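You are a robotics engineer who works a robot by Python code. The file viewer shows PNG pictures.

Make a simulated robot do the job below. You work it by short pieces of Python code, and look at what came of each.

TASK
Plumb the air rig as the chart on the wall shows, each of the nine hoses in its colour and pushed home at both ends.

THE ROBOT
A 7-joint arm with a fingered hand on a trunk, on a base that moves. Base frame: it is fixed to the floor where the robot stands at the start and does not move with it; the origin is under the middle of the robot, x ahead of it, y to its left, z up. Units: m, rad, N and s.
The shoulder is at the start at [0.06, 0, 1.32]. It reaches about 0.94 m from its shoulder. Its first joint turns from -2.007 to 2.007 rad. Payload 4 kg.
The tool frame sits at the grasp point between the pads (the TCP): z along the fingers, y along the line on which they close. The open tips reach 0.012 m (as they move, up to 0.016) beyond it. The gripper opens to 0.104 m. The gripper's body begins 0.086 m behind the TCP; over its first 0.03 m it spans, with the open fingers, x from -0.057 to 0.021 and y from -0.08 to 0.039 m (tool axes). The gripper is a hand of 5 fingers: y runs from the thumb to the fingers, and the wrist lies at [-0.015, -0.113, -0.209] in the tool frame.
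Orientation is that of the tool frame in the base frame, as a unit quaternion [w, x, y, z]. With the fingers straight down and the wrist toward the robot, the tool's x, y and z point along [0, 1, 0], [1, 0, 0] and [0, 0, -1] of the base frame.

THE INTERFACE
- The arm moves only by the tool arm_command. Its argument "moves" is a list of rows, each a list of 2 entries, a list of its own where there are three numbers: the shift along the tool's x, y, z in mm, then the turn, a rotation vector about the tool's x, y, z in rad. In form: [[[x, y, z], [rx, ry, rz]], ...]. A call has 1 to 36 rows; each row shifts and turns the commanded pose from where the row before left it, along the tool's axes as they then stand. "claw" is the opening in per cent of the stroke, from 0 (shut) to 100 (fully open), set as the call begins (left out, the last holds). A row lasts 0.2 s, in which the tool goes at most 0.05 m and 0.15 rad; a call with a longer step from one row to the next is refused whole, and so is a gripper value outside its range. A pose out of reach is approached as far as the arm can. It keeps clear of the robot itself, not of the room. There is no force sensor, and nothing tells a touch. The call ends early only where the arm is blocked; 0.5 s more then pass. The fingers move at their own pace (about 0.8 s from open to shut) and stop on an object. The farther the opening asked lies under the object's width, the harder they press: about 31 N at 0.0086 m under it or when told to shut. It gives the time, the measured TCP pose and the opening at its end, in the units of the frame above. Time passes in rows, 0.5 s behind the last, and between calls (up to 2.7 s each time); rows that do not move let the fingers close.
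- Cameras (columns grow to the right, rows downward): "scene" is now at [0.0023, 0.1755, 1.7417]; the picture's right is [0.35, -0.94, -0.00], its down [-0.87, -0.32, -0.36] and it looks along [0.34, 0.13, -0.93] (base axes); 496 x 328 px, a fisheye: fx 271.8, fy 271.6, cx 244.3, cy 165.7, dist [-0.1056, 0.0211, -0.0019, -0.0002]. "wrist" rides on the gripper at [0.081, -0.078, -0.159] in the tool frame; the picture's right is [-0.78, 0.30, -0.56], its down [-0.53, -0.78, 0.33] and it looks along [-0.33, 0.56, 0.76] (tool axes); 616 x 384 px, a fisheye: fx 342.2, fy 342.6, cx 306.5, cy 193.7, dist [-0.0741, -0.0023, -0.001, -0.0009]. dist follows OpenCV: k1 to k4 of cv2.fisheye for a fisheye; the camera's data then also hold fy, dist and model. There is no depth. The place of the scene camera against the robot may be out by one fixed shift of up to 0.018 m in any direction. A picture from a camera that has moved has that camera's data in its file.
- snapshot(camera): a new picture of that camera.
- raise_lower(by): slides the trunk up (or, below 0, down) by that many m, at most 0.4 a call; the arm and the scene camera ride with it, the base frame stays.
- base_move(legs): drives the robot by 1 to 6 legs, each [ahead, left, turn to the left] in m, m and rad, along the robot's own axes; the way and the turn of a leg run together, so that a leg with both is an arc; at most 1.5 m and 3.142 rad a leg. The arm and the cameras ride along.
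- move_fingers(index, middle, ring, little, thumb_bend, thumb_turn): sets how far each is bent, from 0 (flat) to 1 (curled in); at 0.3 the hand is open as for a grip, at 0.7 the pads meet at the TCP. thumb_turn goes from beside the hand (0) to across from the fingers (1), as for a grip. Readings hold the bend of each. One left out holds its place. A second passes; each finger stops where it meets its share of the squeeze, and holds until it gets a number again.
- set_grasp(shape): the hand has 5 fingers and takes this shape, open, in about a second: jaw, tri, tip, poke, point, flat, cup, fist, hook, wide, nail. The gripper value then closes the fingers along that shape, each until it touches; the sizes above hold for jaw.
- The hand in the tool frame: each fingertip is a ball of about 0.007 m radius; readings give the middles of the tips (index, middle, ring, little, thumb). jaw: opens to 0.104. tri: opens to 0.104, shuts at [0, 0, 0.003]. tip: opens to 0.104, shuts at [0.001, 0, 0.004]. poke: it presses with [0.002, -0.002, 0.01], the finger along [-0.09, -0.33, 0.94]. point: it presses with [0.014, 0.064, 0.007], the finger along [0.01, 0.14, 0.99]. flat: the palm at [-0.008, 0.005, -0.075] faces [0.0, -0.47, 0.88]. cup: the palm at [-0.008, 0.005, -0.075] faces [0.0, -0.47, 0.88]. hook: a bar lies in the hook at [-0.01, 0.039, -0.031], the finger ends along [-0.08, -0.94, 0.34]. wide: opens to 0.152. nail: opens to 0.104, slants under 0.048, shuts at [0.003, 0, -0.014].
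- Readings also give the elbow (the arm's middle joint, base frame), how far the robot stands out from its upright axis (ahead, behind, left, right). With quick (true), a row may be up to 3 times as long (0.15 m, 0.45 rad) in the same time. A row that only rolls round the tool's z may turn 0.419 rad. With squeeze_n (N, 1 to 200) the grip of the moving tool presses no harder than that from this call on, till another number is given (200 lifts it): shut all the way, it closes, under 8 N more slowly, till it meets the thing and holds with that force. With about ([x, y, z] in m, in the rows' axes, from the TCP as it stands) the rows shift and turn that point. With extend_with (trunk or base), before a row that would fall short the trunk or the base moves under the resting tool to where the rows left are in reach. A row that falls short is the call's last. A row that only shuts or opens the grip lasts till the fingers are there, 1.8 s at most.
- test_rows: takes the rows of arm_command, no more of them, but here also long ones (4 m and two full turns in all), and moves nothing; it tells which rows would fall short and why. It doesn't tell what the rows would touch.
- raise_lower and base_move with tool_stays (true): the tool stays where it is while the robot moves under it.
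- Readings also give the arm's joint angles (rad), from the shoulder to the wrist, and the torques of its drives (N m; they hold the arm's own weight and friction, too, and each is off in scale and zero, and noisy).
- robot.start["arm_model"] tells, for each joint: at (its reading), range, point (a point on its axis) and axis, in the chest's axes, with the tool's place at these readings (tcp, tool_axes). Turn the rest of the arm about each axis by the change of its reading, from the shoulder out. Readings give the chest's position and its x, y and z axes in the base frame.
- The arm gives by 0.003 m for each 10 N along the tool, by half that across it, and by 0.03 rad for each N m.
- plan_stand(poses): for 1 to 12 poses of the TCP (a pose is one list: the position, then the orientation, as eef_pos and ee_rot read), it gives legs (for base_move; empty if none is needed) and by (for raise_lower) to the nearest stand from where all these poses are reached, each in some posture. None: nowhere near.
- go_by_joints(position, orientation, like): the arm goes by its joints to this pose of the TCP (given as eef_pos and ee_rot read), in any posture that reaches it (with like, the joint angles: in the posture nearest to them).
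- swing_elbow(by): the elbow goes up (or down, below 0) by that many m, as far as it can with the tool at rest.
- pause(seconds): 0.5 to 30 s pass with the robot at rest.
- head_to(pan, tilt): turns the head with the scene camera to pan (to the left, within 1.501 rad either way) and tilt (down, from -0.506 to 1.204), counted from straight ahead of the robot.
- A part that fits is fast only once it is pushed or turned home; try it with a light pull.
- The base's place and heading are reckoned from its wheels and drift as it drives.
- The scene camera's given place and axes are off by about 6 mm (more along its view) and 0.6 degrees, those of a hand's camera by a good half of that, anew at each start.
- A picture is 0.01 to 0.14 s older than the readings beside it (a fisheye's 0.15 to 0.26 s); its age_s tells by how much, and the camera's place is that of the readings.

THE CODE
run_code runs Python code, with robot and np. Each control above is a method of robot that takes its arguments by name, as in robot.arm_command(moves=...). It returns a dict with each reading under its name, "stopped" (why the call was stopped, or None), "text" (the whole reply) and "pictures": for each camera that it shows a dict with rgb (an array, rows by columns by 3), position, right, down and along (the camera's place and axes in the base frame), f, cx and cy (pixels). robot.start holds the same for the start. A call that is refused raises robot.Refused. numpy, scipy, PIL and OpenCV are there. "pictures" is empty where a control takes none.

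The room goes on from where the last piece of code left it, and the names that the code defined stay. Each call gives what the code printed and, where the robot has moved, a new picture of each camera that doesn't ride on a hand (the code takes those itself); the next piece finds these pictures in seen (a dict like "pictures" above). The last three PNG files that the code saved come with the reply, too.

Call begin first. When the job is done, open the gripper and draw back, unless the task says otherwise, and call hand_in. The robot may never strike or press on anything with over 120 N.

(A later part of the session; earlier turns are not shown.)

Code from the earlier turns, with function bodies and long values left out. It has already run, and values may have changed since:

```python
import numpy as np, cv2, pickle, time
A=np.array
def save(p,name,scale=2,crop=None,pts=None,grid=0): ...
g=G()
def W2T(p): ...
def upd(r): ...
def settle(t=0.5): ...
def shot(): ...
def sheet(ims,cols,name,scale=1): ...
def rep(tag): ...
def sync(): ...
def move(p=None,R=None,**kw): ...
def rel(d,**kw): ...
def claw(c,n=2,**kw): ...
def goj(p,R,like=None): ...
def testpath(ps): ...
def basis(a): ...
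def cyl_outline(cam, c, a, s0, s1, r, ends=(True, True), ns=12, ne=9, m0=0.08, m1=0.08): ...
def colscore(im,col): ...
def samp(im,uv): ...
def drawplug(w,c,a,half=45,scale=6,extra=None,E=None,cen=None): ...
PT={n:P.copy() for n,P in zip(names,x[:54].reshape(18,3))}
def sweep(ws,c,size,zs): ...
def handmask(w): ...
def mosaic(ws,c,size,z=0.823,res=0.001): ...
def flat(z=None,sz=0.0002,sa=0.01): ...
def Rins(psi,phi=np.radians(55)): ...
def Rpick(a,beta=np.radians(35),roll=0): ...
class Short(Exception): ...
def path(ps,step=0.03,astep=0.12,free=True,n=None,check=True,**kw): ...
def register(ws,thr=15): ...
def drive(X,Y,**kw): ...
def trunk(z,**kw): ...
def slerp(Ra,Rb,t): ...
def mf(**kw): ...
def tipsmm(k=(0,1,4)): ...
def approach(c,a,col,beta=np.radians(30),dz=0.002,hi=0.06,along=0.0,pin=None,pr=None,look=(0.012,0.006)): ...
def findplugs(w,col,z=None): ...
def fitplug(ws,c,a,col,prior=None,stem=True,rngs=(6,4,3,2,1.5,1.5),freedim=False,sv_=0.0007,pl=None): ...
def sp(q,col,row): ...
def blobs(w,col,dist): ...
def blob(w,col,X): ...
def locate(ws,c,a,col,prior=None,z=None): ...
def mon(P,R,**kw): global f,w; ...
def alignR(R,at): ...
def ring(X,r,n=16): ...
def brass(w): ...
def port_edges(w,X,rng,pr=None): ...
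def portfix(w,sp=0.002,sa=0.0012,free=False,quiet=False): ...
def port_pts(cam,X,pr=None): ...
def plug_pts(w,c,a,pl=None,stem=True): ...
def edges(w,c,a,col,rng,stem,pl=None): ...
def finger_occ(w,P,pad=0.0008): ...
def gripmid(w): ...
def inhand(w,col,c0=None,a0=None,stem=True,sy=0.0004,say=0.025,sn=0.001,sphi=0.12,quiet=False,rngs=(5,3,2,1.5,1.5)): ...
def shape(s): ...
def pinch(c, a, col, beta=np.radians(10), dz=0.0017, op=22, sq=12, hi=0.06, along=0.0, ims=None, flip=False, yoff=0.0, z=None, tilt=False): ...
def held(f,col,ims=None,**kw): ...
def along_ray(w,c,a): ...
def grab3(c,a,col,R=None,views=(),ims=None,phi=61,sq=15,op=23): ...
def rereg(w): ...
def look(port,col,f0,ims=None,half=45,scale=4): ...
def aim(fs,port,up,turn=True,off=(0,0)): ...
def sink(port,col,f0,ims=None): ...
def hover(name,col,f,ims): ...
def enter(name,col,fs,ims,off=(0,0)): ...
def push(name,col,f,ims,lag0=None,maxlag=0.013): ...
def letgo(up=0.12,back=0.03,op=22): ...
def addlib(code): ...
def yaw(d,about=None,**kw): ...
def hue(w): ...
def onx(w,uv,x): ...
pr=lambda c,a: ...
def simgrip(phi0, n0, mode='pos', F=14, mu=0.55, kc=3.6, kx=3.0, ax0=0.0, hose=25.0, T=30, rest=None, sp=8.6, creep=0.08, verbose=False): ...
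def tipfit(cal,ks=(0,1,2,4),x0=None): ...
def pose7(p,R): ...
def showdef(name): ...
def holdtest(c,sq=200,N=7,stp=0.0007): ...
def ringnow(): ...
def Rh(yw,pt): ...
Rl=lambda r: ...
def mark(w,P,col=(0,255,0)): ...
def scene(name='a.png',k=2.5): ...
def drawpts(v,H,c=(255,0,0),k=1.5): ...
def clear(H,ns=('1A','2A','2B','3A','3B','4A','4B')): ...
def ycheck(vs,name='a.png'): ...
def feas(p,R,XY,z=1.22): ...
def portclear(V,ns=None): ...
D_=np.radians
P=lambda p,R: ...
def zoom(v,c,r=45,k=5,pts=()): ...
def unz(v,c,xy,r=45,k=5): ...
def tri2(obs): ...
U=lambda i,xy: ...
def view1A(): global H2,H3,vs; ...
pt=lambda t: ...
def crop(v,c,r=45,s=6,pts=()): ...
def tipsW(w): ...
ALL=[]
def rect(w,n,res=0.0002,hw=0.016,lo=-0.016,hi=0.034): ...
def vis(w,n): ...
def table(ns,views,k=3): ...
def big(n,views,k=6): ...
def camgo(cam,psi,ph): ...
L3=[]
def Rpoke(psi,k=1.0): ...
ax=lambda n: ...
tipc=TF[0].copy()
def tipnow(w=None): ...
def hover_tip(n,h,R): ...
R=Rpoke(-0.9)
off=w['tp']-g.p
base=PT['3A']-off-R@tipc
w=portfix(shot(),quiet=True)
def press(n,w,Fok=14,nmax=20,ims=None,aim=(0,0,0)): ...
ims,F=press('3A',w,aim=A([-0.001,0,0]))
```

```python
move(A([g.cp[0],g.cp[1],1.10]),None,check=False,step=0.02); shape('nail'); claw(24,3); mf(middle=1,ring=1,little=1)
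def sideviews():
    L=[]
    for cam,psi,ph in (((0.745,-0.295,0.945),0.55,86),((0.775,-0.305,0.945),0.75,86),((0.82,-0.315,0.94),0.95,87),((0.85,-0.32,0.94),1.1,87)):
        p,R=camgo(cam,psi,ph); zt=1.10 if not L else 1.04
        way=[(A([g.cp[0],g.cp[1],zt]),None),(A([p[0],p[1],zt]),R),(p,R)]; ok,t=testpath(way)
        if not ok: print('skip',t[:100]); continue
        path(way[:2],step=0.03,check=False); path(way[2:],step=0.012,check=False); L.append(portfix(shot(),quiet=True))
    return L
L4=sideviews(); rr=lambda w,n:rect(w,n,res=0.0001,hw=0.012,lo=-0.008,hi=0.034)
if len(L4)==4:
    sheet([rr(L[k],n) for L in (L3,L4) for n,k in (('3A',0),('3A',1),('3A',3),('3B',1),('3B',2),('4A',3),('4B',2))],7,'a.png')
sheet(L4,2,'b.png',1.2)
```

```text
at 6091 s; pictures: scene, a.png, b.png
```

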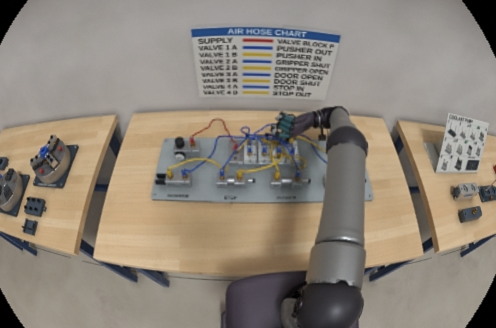

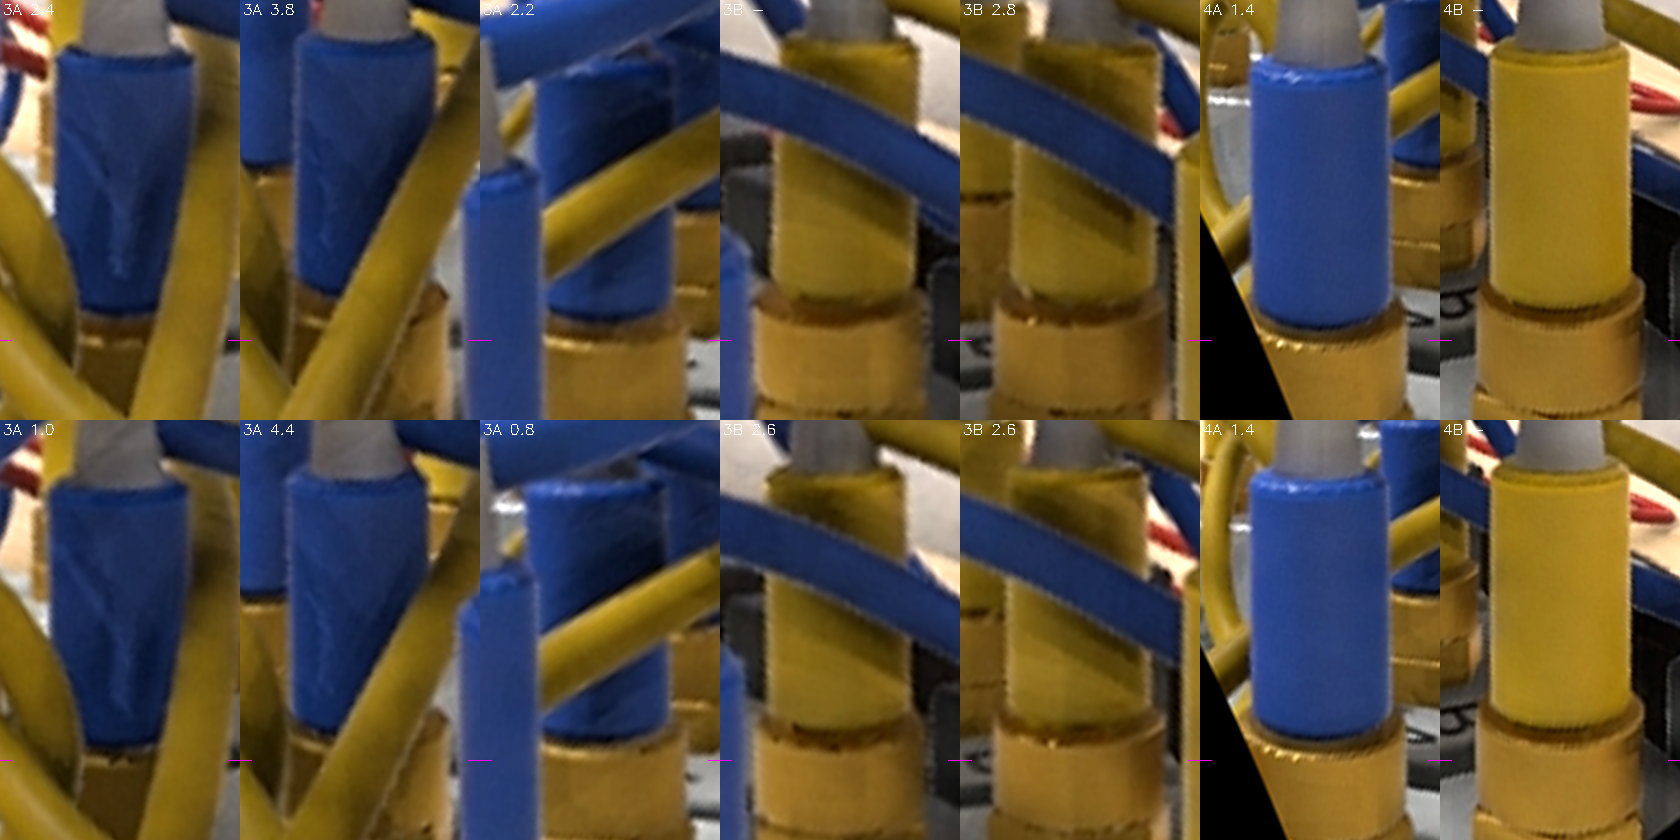

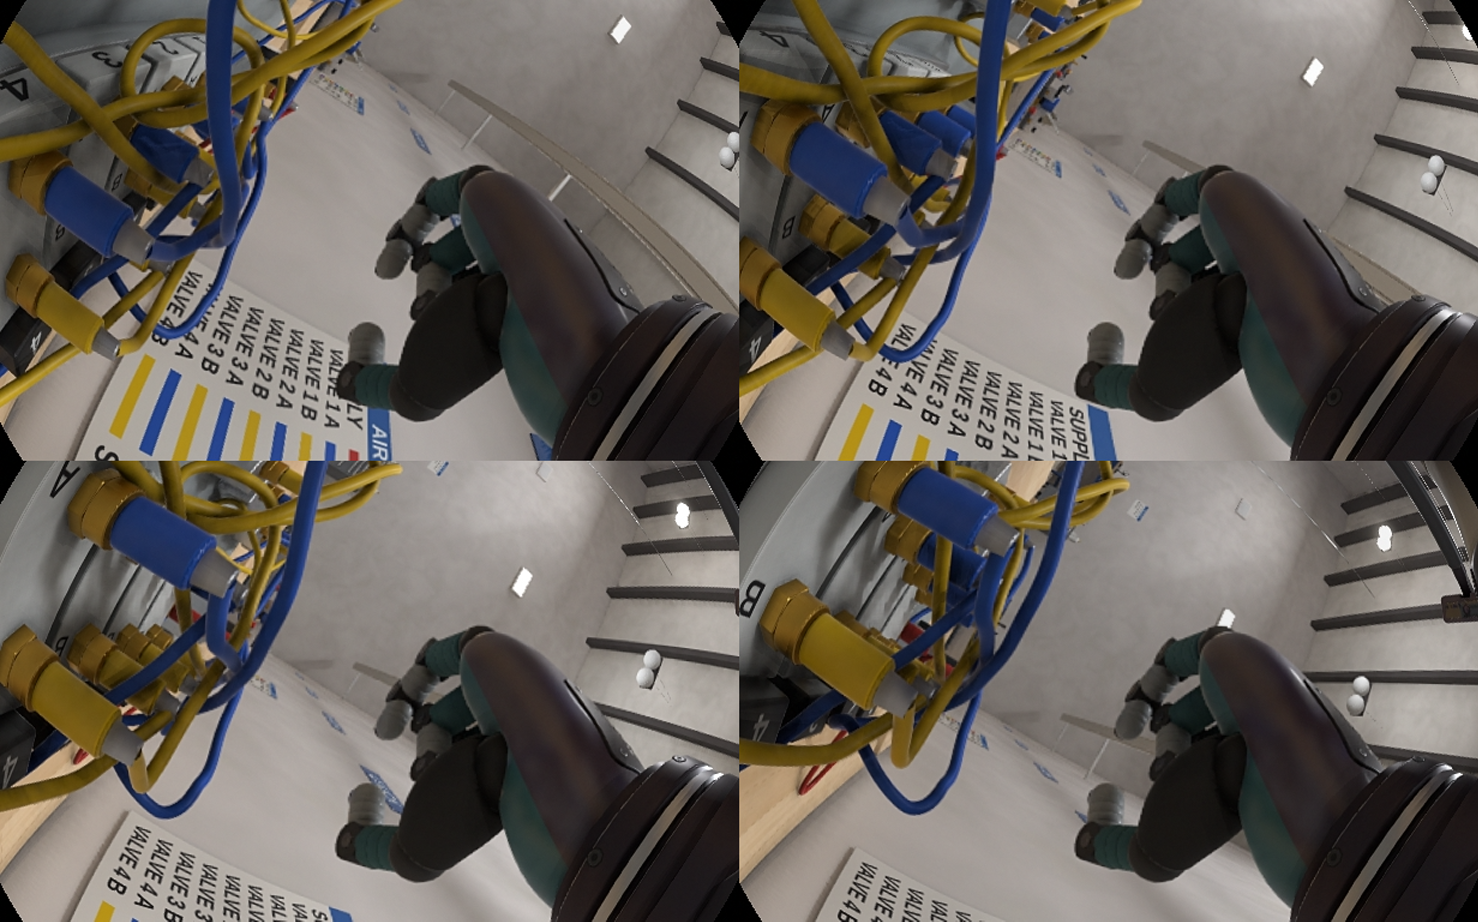

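```python
path([(A([g.cp[0],g.cp[1],1.10]),None)],step=0.015,check=False)
shape('point'); mf(thumb_turn=1.0,thumb_bend=1.0); tipc=A(g.last['fingertips'])[0].copy(); print(tipc)
R=Rpoke(-0.6); fly(PT['DO']+[0,0,0.14]-R@tipc,R); w=hover_tip('DO',0.014,R); save(w,'b.png',1.5)
sheet([crop(w,PT['DO']+[0,0,0.03],r=60,s=6,pts=np.vstack([ax('DO'),[tipnow(w)]]))],1,'a.png')
```

```text
[0.0144 0.063  0.0004]
nfix 17 corr [-0.6  0.1  0. ] tip [-1.  -0.6 57.7]
at 6104 s; pictures: scene, b.png, a.png
```

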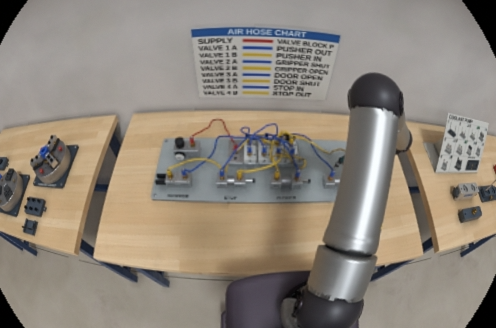

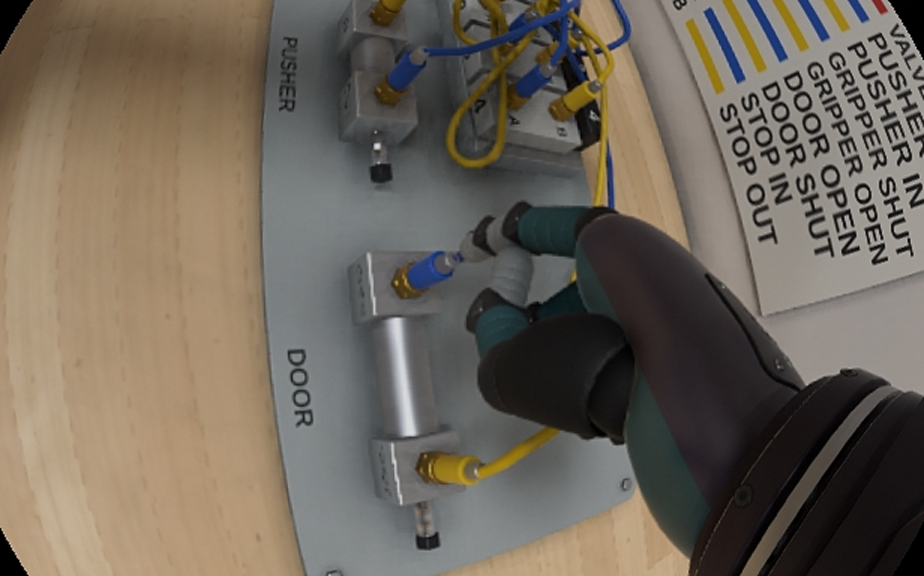

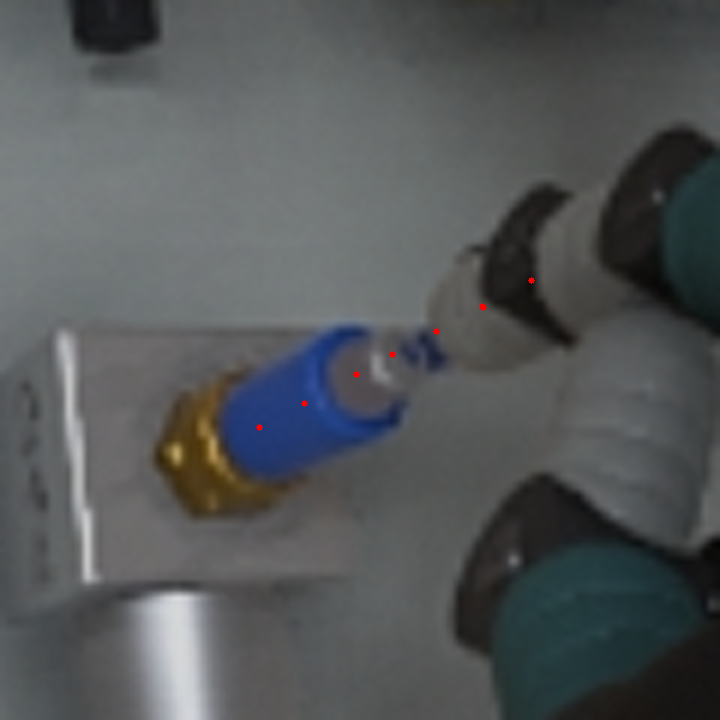

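```python
move(g.cp-[0,0,0.006],None,free=False,check=False,step=0.003)
ims,F=press('DO',w,Fok=13,aim=A([-0.001,0,0])); sheet(ims,5,'a.png')
move(g.cp+[0,0,0.022],None,free=False,check=False,step=0.004); move(A([g.cp[0],g.cp[1],1.07]),None,check=False,step=0.015)
R=Rpoke(-0.9); print(testpath([(PT['P']+[0,0,0.20]-R@tipc,R),(PT['P']+[0,0,0.03]-R@tipc,R)]))
fly(PT['P']+[0,0,0.15]-R@tipc,R); w=portfix(shot(),quiet=True); save(w,'b.png',1.5)
axP=PT['P']+np.outer(np.arange(0,0.11,0.012),[0,0,1.])
sheet([crop(v,PT['P']+[0,0,0.05],r=60,s=4,pts=axP) for v in [w]+ALL[:5]],3,'c.png')
```

```text
0 tip [ 0.4 -1.8 55.5] F [0. 0. 0.]
1 tip [ 1.6 -0.8 55.1] F [0. 0. 0.]
2 tip [ 1.  -1.3 53.7] F [ 0.1 -0.3 -0.3]
3 tip [-0.4  0.  50.4] F [-0.1 -0.  -0.4]
4 tip [ 0.2  0.6 49.5] F [ 0.1 -0.1 -0.3]
5 tip [ 0.2  0.6 49.3] F [ 0.1 -0.3 -0.2]
6 tip [-0.8 -1.1 47. ] F [-0.6 -0.4 -2.1]
7 tip [-0.8 -1.3 46.6] F [-0.2 -0.6 -3.1]
8 tip [ 0.4  0.  45.8] F [ 0.4 -1.1 -5.1]
9 tip [ 0.7  0.4 45.7] F [ 1.3 -0.3 -8.5]
10 tip [-0.2  0.2 46. ] F [  0.8  -0.6 -10. ]
11 tip [ 0.8  0.4 46.7] F [  1.   -0.4 -12.9]
12 tip [ 1.5 -0.4 47.2] F [  1.3  -0.6 -14.7]
(True, 'every row is in reach')
at 6123 s; pictures: scene, a.png, b.png, c.png
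```

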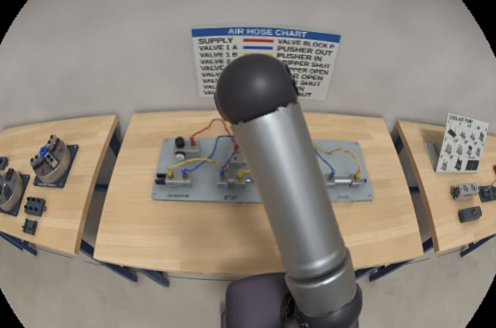

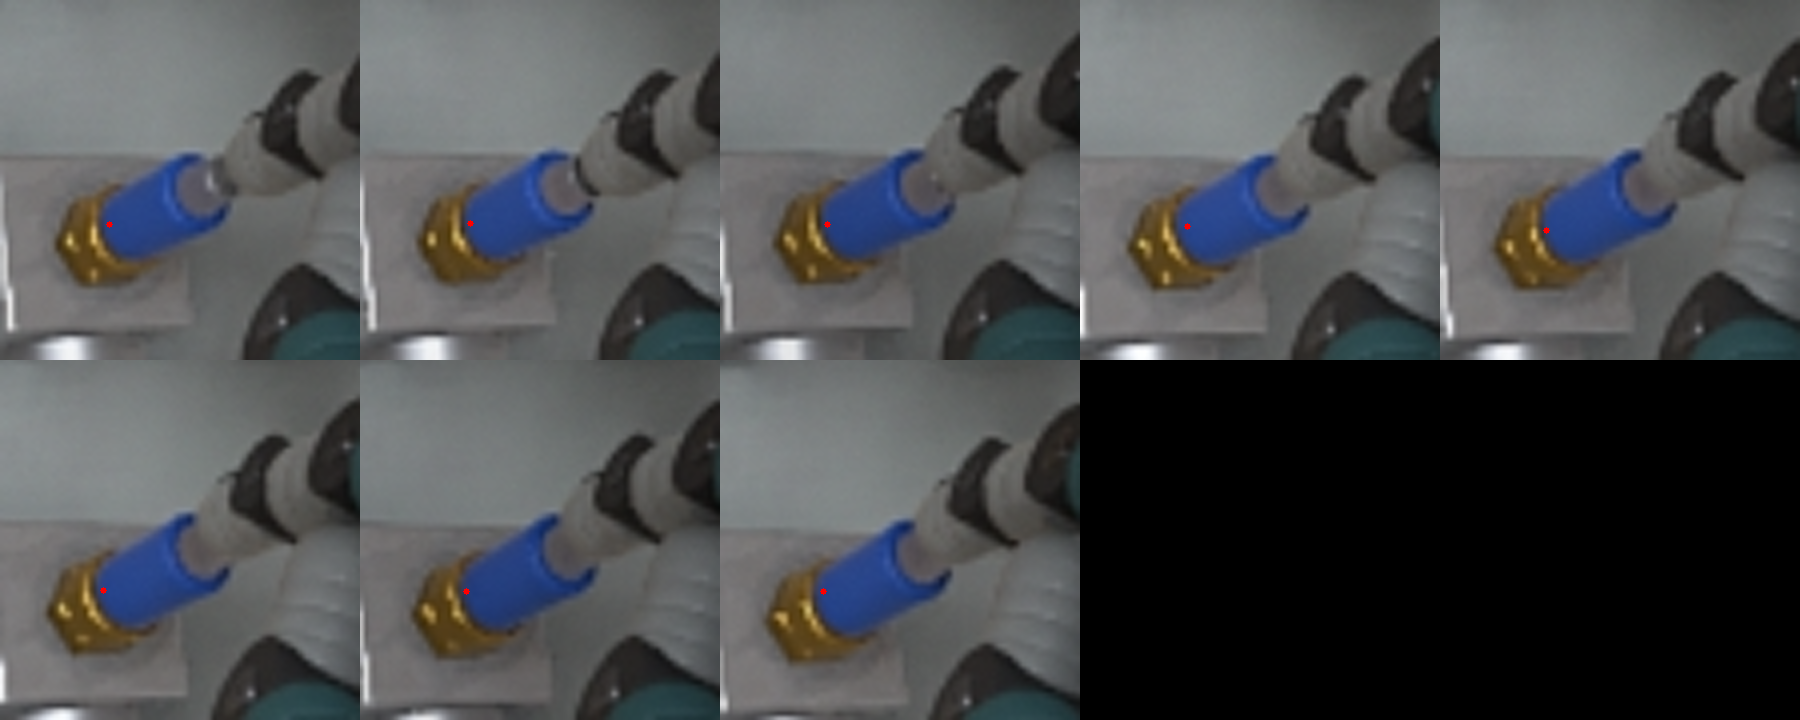

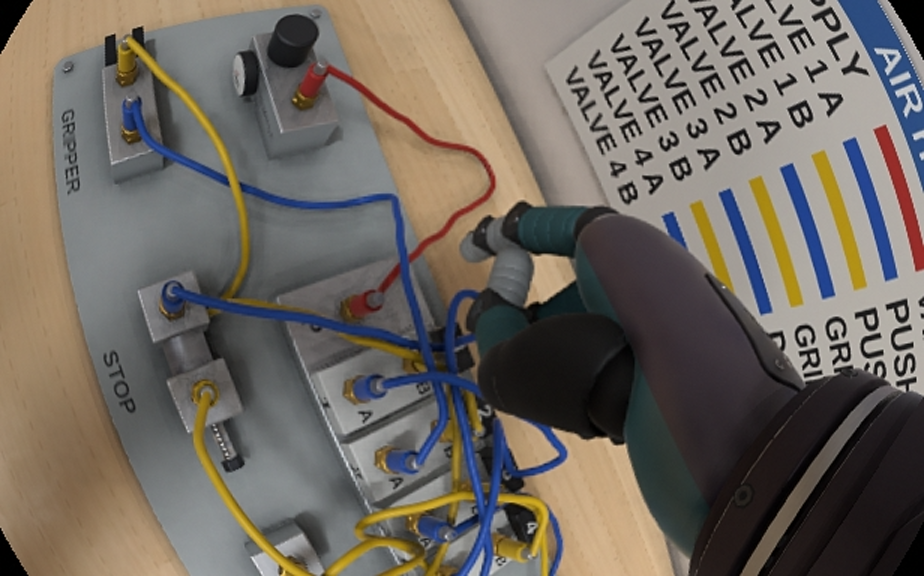

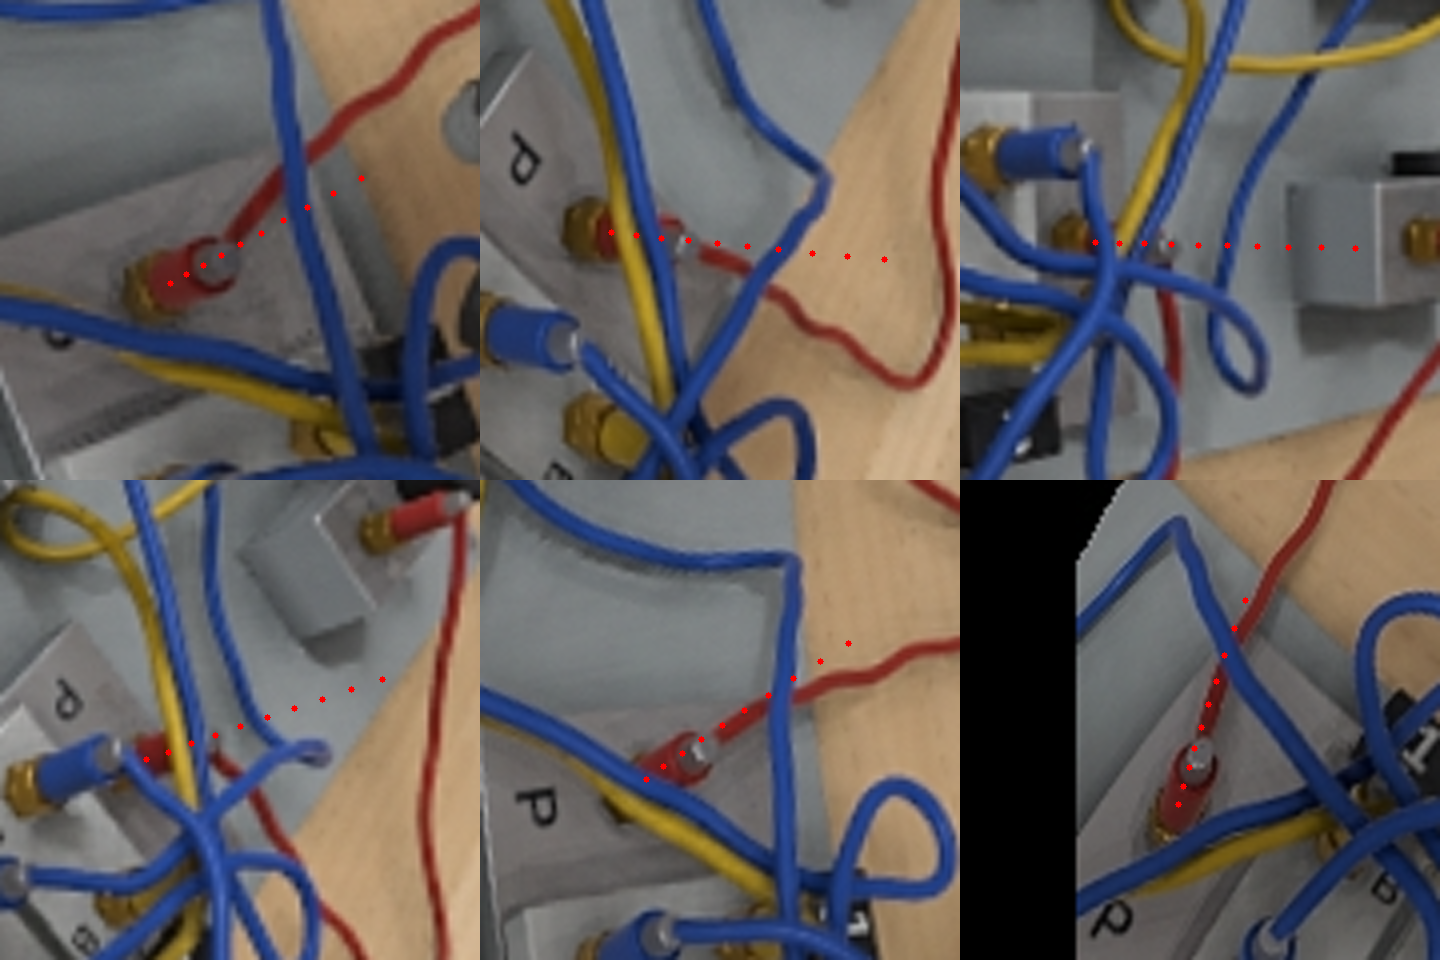

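```python
R=Rpoke(-1.5); print(testpath([(PT['P']+[0,0,0.14]-R@tipc,R),(PT['P']+[0,0,0.03]-R@tipc,R)]))
fly(PT['P']+[-0.014,0.005,0.11]-R@tipc,R); w=portfix(shot(),quiet=True); off=w['tp']-g.p; print(w['nfix'],(off*1000).round(1)); base=PT['P']-off-R@tipc
path([(base+[-0.014,0.005,0.056],None),(base+[-0.001,0.0,0.054],None)],step=0.004,free=False,check=False); settle(0.8)
w=portfix(shot(),quiet=True); print(w['nfix'],((w['tp']-g.p)*1000).round(1),((tipnow(w)-PT['P'])*1000).round(1)); save(w,'b.png',1.5)
sheet([crop(w,PT['P']+[0,0,0.03],r=60,s=6,pts=np.vstack([ax('P'),[tipnow(w)]]))],1,'a.png')
```

```text
(True, 'every row is in reach')
14 [ 0.3 -0.8 -0. ]
12 [-0.3 -0.7 -0. ] [-2.9  0.4 54.4]
at 6131 s; pictures: scene, b.png, a.png
```

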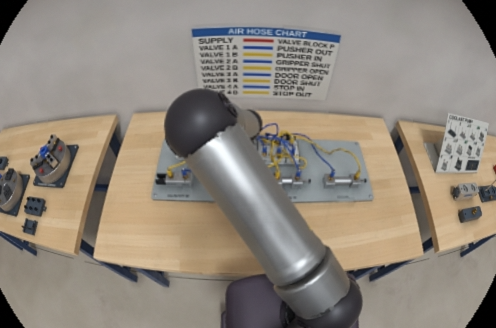

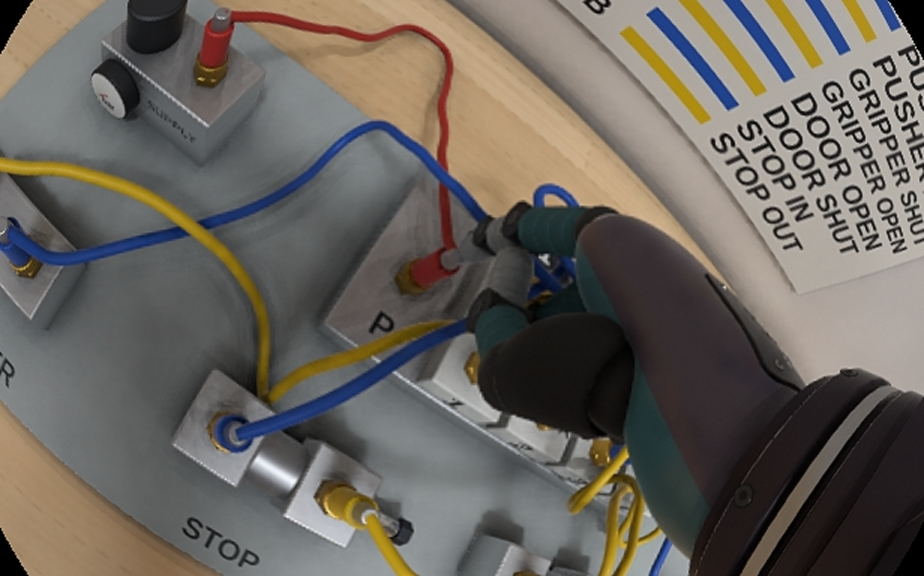

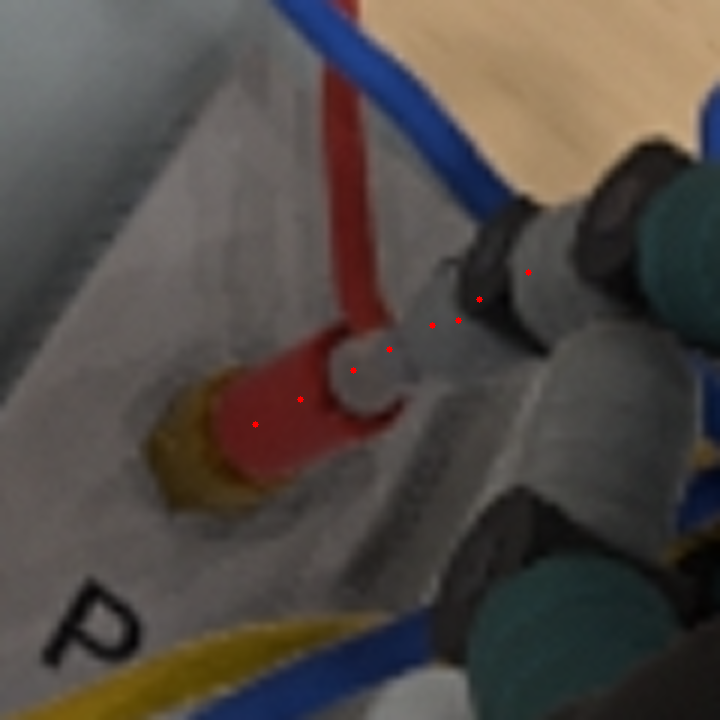

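```python
ims,F=press('P',w,Fok=13,aim=A([-0.001,0,0])); sheet(ims,5,'a.png')
path([(base+[-0.001,0,0.054],None),(base+[-0.012,0.005,0.06],None)],step=0.004,free=False,check=False); path([(base+[-0.014,0.005,0.13],None)],step=0.008,free=False,check=False)
move(A([g.cp[0],g.cp[1],1.10]),None,check=False,step=0.015); save(shot(),'b.png',1.5)
```

```text
0 tip [-2.2 -0.5 53.7] F [0. 0. 0.]
1 tip [-1.1 -0.5 52.6] F [0. 0. 0.]
2 tip [-1.  -0.5 52.5] F [-1.  -0.1  1.4]
3 tip [-0.2  0.4 50.3] F [ 0.5  0.1 -0.4]
4 tip [ 0.2 -1.  47.9] F [ 0.2  0.  -0.2]
5 tip [ 0.1 -0.3 47.3] F [ 0.5  0.  -0.6]
6 tip [-0.2 -0.1 45.1] F [ 0.4  0.1 -0.5]
7 tip [ 1.4  0.3 44. ] F [-0.2 -0.1  0.1]
8 tip [ 1.4  0.7 43.7] F [-0.1 -0.2 -0.2]
9 tip [ 0.5  2.  42.2] F [-1.3 -0.3 -1. ]
10 tip [ 0.7 -0.5 41.8] F [-2.1 -0.5 -0.9]
11 tip [ 1.6 -0.9 41.5] F [-2.5 -0.5 -2.1]
12 tip [ 1.6 -0.7 41.4] F [-2.3 -0.6 -3.2]
13 tip [ 1.2  1.6 40.2] F [-2.9 -0.4 -5.5]
14 tip [ 1.1  1.8 40.1] F [-3.1 -0.8 -6.7]
15 tip [ 1.6  0.8 39.7] F [-2.6 -1.1 -8.5]
16 tip [ 3.7  2.1 40.3] F [ -0.9  -0.8 -12.3]
17 tip [ 3.3  2.7 39. ] F [ -2.4  -1.7 -12.9]
18 tip [ 2.2  0.8 39.1] F [ -2.6  -1.4 -14.5]
at 6154 s; pictures: scene, a.png, b.png
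```

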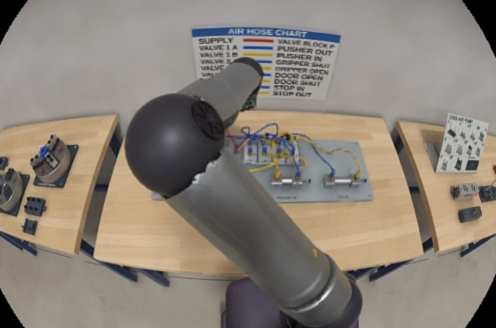

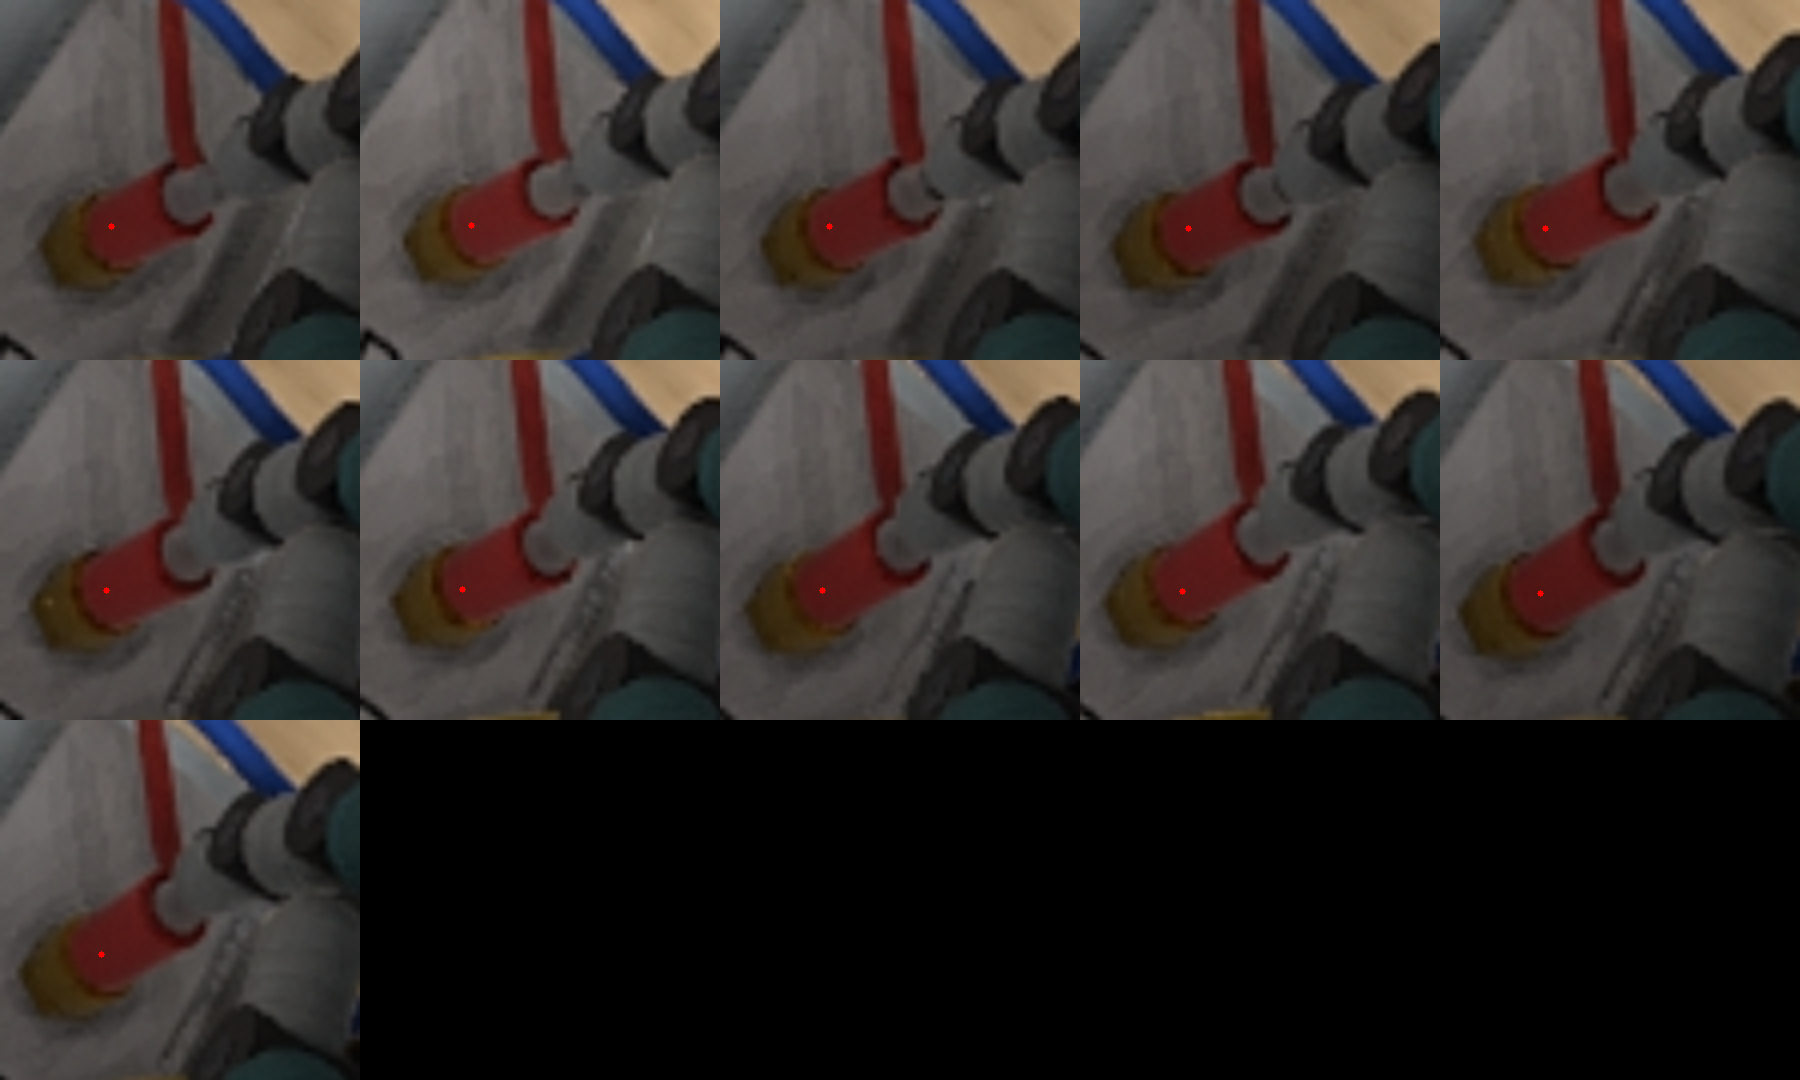

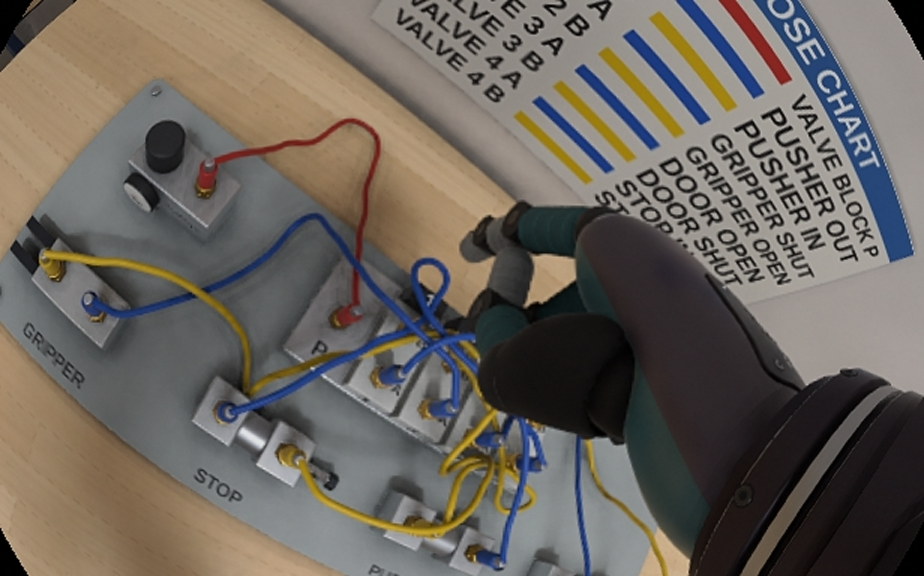

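```python
shape('nail'); claw(24,3); mf(middle=1,ring=1,little=1)
TV=[]
for psi,X,Y,Z,ph in ((-1.2,0.80,-0.12,1.04,20),(-0.6,0.81,-0.14,1.04,25),(0.1,0.82,-0.16,1.04,25),(0.8,0.84,-0.14,1.04,25),(0.4,0.86,-0.04,1.05,20),(-0.8,0.86,-0.05,1.05,15)):
    try: fly(A([X,Y,Z]),Rins(psi,D_(ph))); TV.append(portfix(shot(),quiet=True))
    except Short as e: print('skip',psi,str(e)[:60])
sheet([crop(v,A([0.785,-0.15,0.90]),r=100,s=3,pts=[PT['3A']]) for v in TV[:4]]+[crop(v,A([0.785,-0.15,0.90]),r=100,s=3,pts=[PT['3A']]) for v in (ALL[1],ALL[4])],3,'a.png')
sheet([crop(v,A([0.855,-0.06,0.92]),r=75,s=4,pts=[PT['1B']]) for v in TV],3,'b.png')
```

```text
at 6173 s; pictures: scene, a.png, b.png
```

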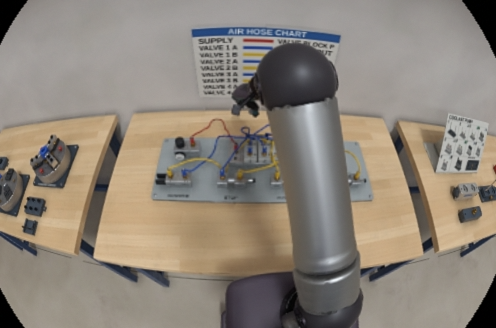

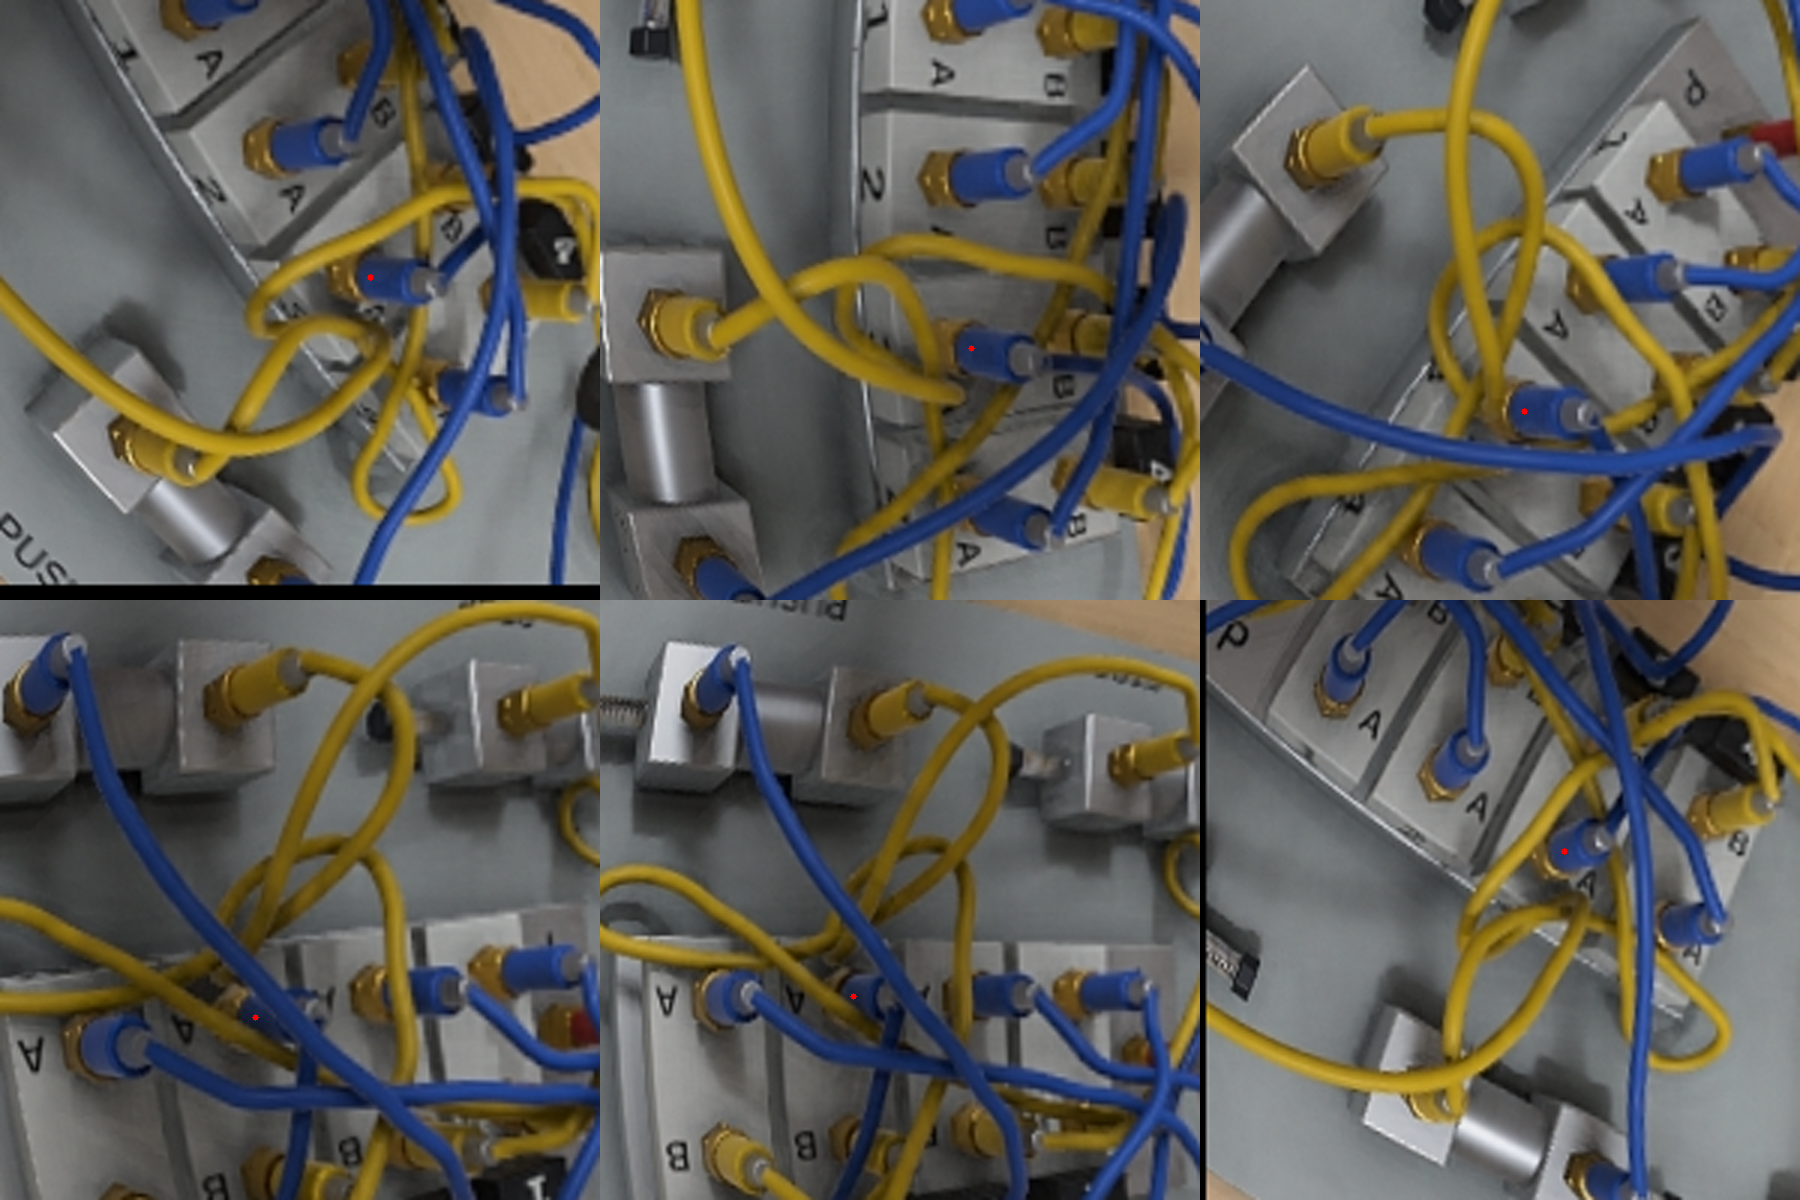

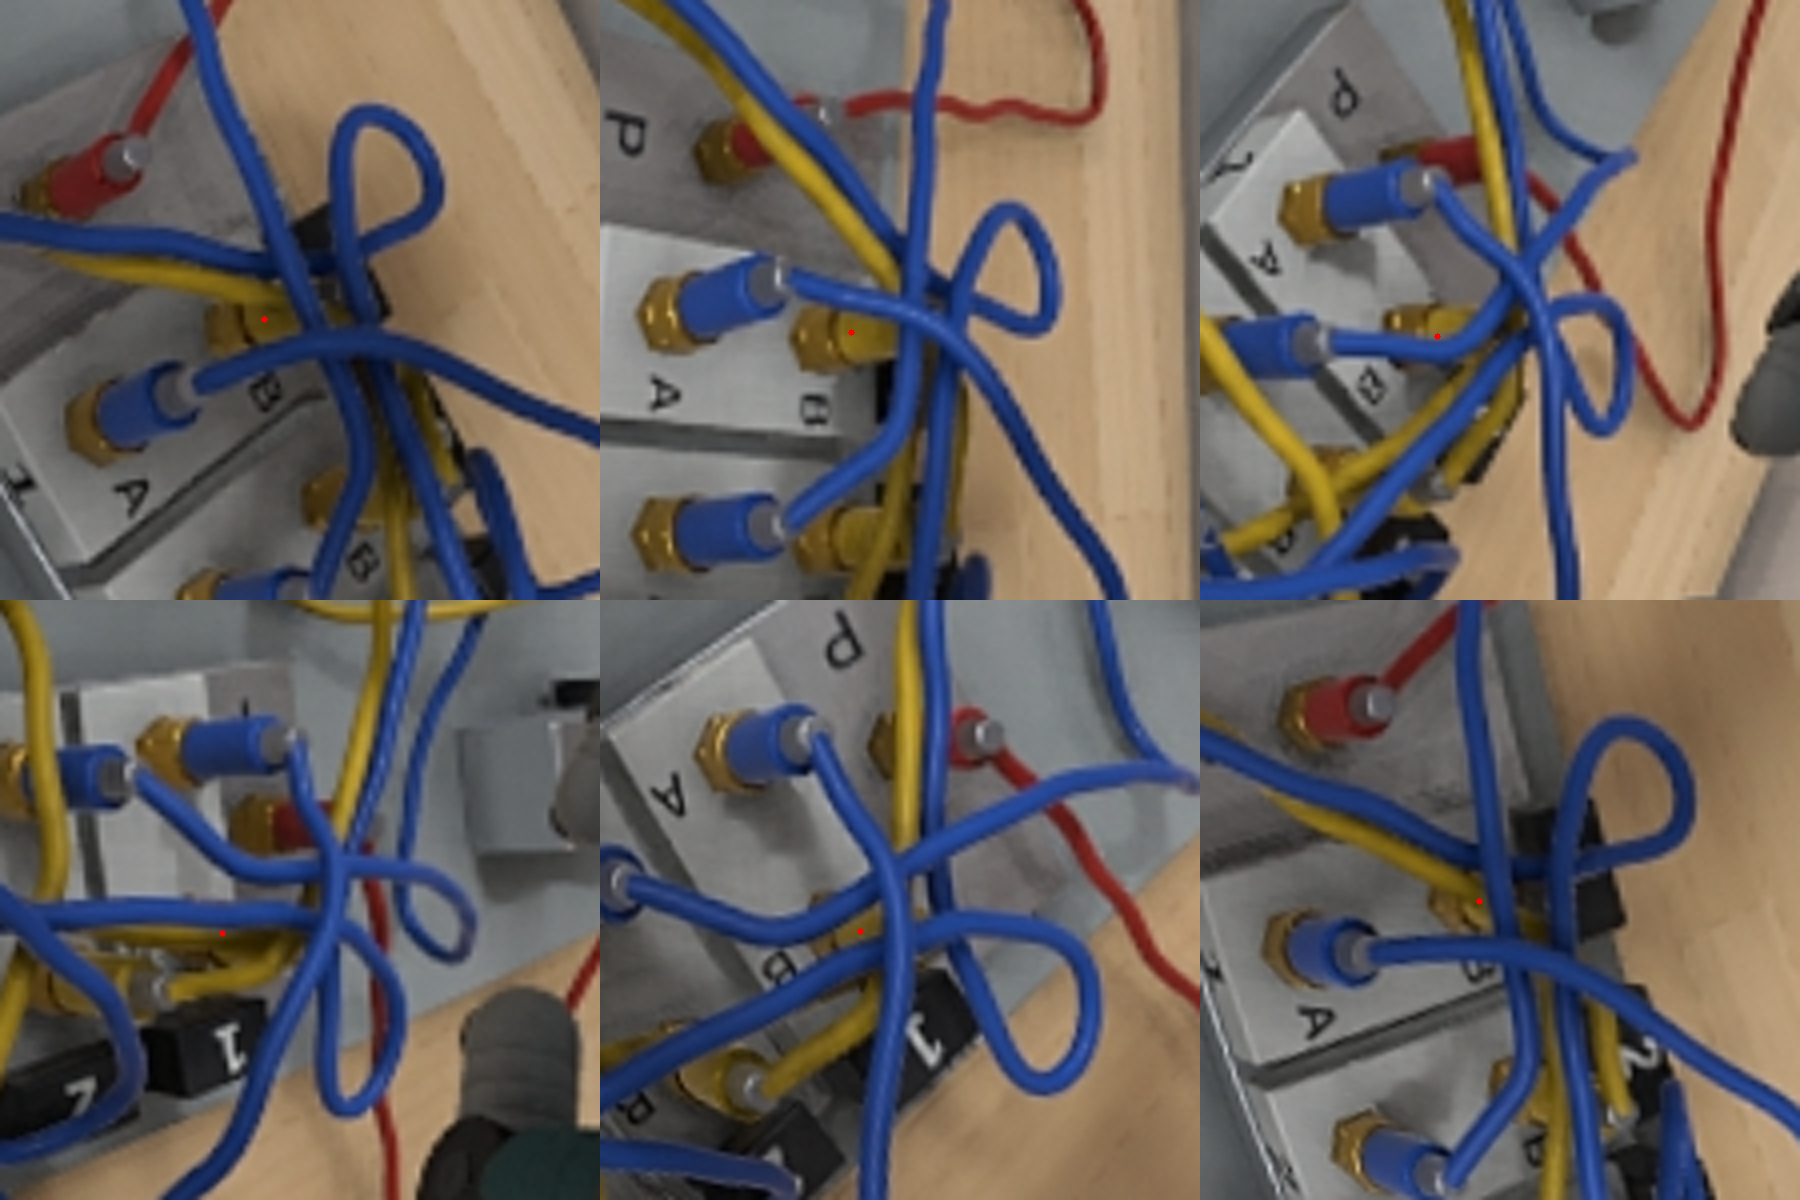

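```python
L5=[]
fly(A([0.74,0.05,1.09]),Rins(0.0,D_(60)))
cand=[(0.1,0.70,0.20,1.0,88),(0.0,0.72,0.08,1.005,88),(-0.3,0.73,-0.02,1.01,88),(0.0,0.74,-0.05,1.01,88),(-0.4,0.74,-0.14,1.01,88),(0.0,0.74,-0.15,1.01,88),(0.3,0.75,-0.19,1.01,88),(0.0,0.70,-0.33,1.005,88),(-0.3,0.69,-0.42,1.0,88)]
for psi,X,Y,Z,ph in cand:
    R=Rins(psi,D_(ph)); p=A([X,Y,Z]); zt=max(g.cp[2],1.025); way=[(A([g.cp[0],g.cp[1],zt]),None),(A([X,Y,zt]),R),(p,R)]; ok,t=testpath(way)
    if not ok: print('skip',psi,X,Y,t[:80]); continue
    path(way,step=0.025,check=False); L5.append(portfix(shot(),quiet=True))
def nth(n,k):
    b=big(n,L5,7); return b[min(k,len(b)-1)]
sheet([nth(n,k) for n,k in (('SUP',1),('P',0),('GO',0),('GS',0),('SI',0),('SO',1),('PI',1),('PO',1),('DO',0),('DS',0),('1A',0),('1B',0),('2A',0),('2B',2),('3A',1),('3B',0),('4A',0),('4B',0))],6,'a.png')
```

```text
skip 0.1 0.7 0.2 would fall short: row 2, 3 (row 2: joint 5 at its end (1 is at the shoulder); sh
skip 0.0 0.72 0.08 would fall short: row 2, 3 (row 2: the arm would meet the robot's body; short by
skip -0.3 0.73 -0.02 would fall short: row 2, 3 (row 2: the arm would meet the robot's body; short by
skip 0.0 0.74 -0.05 would fall short: row 2, 3 (row 2: the arm would meet the robot's body; short by
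skip -0.4 0.74 -0.14 would fall short: row 2, 3 (row 2: the arm would meet the robot's body; short by
skip 0.0 0.74 -0.15 would fall short: row 3 (row 3: the arm would meet the robot's body; short by 0.
Traceback (most recent call last):
  File "code520", line 10, in <module>
    sheet([nth(n,k) for n,k in (('SUP',1),('P',0),('GO',0),('GS',0),('SI',0),('SO',1),('PI',1),('PO',1),('DO',0),('DS',0),('1A',0),('1B',0),('2A',0),('2B',2),('3A',1),('3B',0),('4A',0),('4B',0))],6,'a.png')
           ~~~^^^^^
  File "code520", line 9, in nth
    b=big(n,L5,7); return b[min(k,len(b)-1)]
                          ~^^^^^^^^^^^^^^^^^
IndexError: list index out of range
at 6186 s; pictures: scene
```

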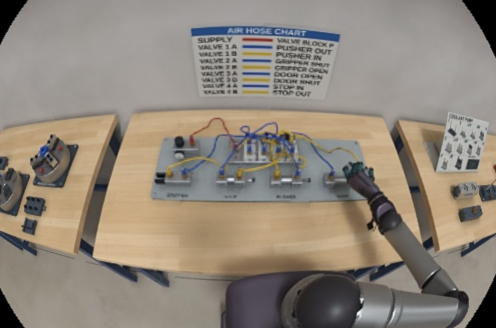

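```python
print(g.q.round(2),W2T(g.last['elbow']).round(2),len(L5))
path([(A([g.cp[0],g.cp[1],1.10]),None)],step=0.02,check=False)
upd(robot.swing_elbow(by=0.3)); sync(); print(g.q.round(2),W2T(g.last['elbow']).round(2))
R=Rins(0.0,D_(88)); print([testpath([(A([0.75,-0.25,1.08]),Rins(0,D_(80))),(A([X,Y,1.03]),Rins(psi,D_(ph))),(A([X,Y,Z]),Rins(psi,D_(ph)))])[1][:60] for psi,X,Y,Z,ph in cand[:6]])
```

```text
[ 1.83  1.69  1.03  1.9  -2.25 -0.45 -1.23] [ 0.15 -0.52  1.18] 3
[ 1.12  0.83  0.24  2.03 -1.35 -1.3  -1.31] [ 0.35 -0.42  1.45]
['every row is in reach', 'every row is in reach', 'every row is in reach', 'every row is in reach', 'every row is in reach', 'every row is in reach']
at 6190 s; pictures: scene
```

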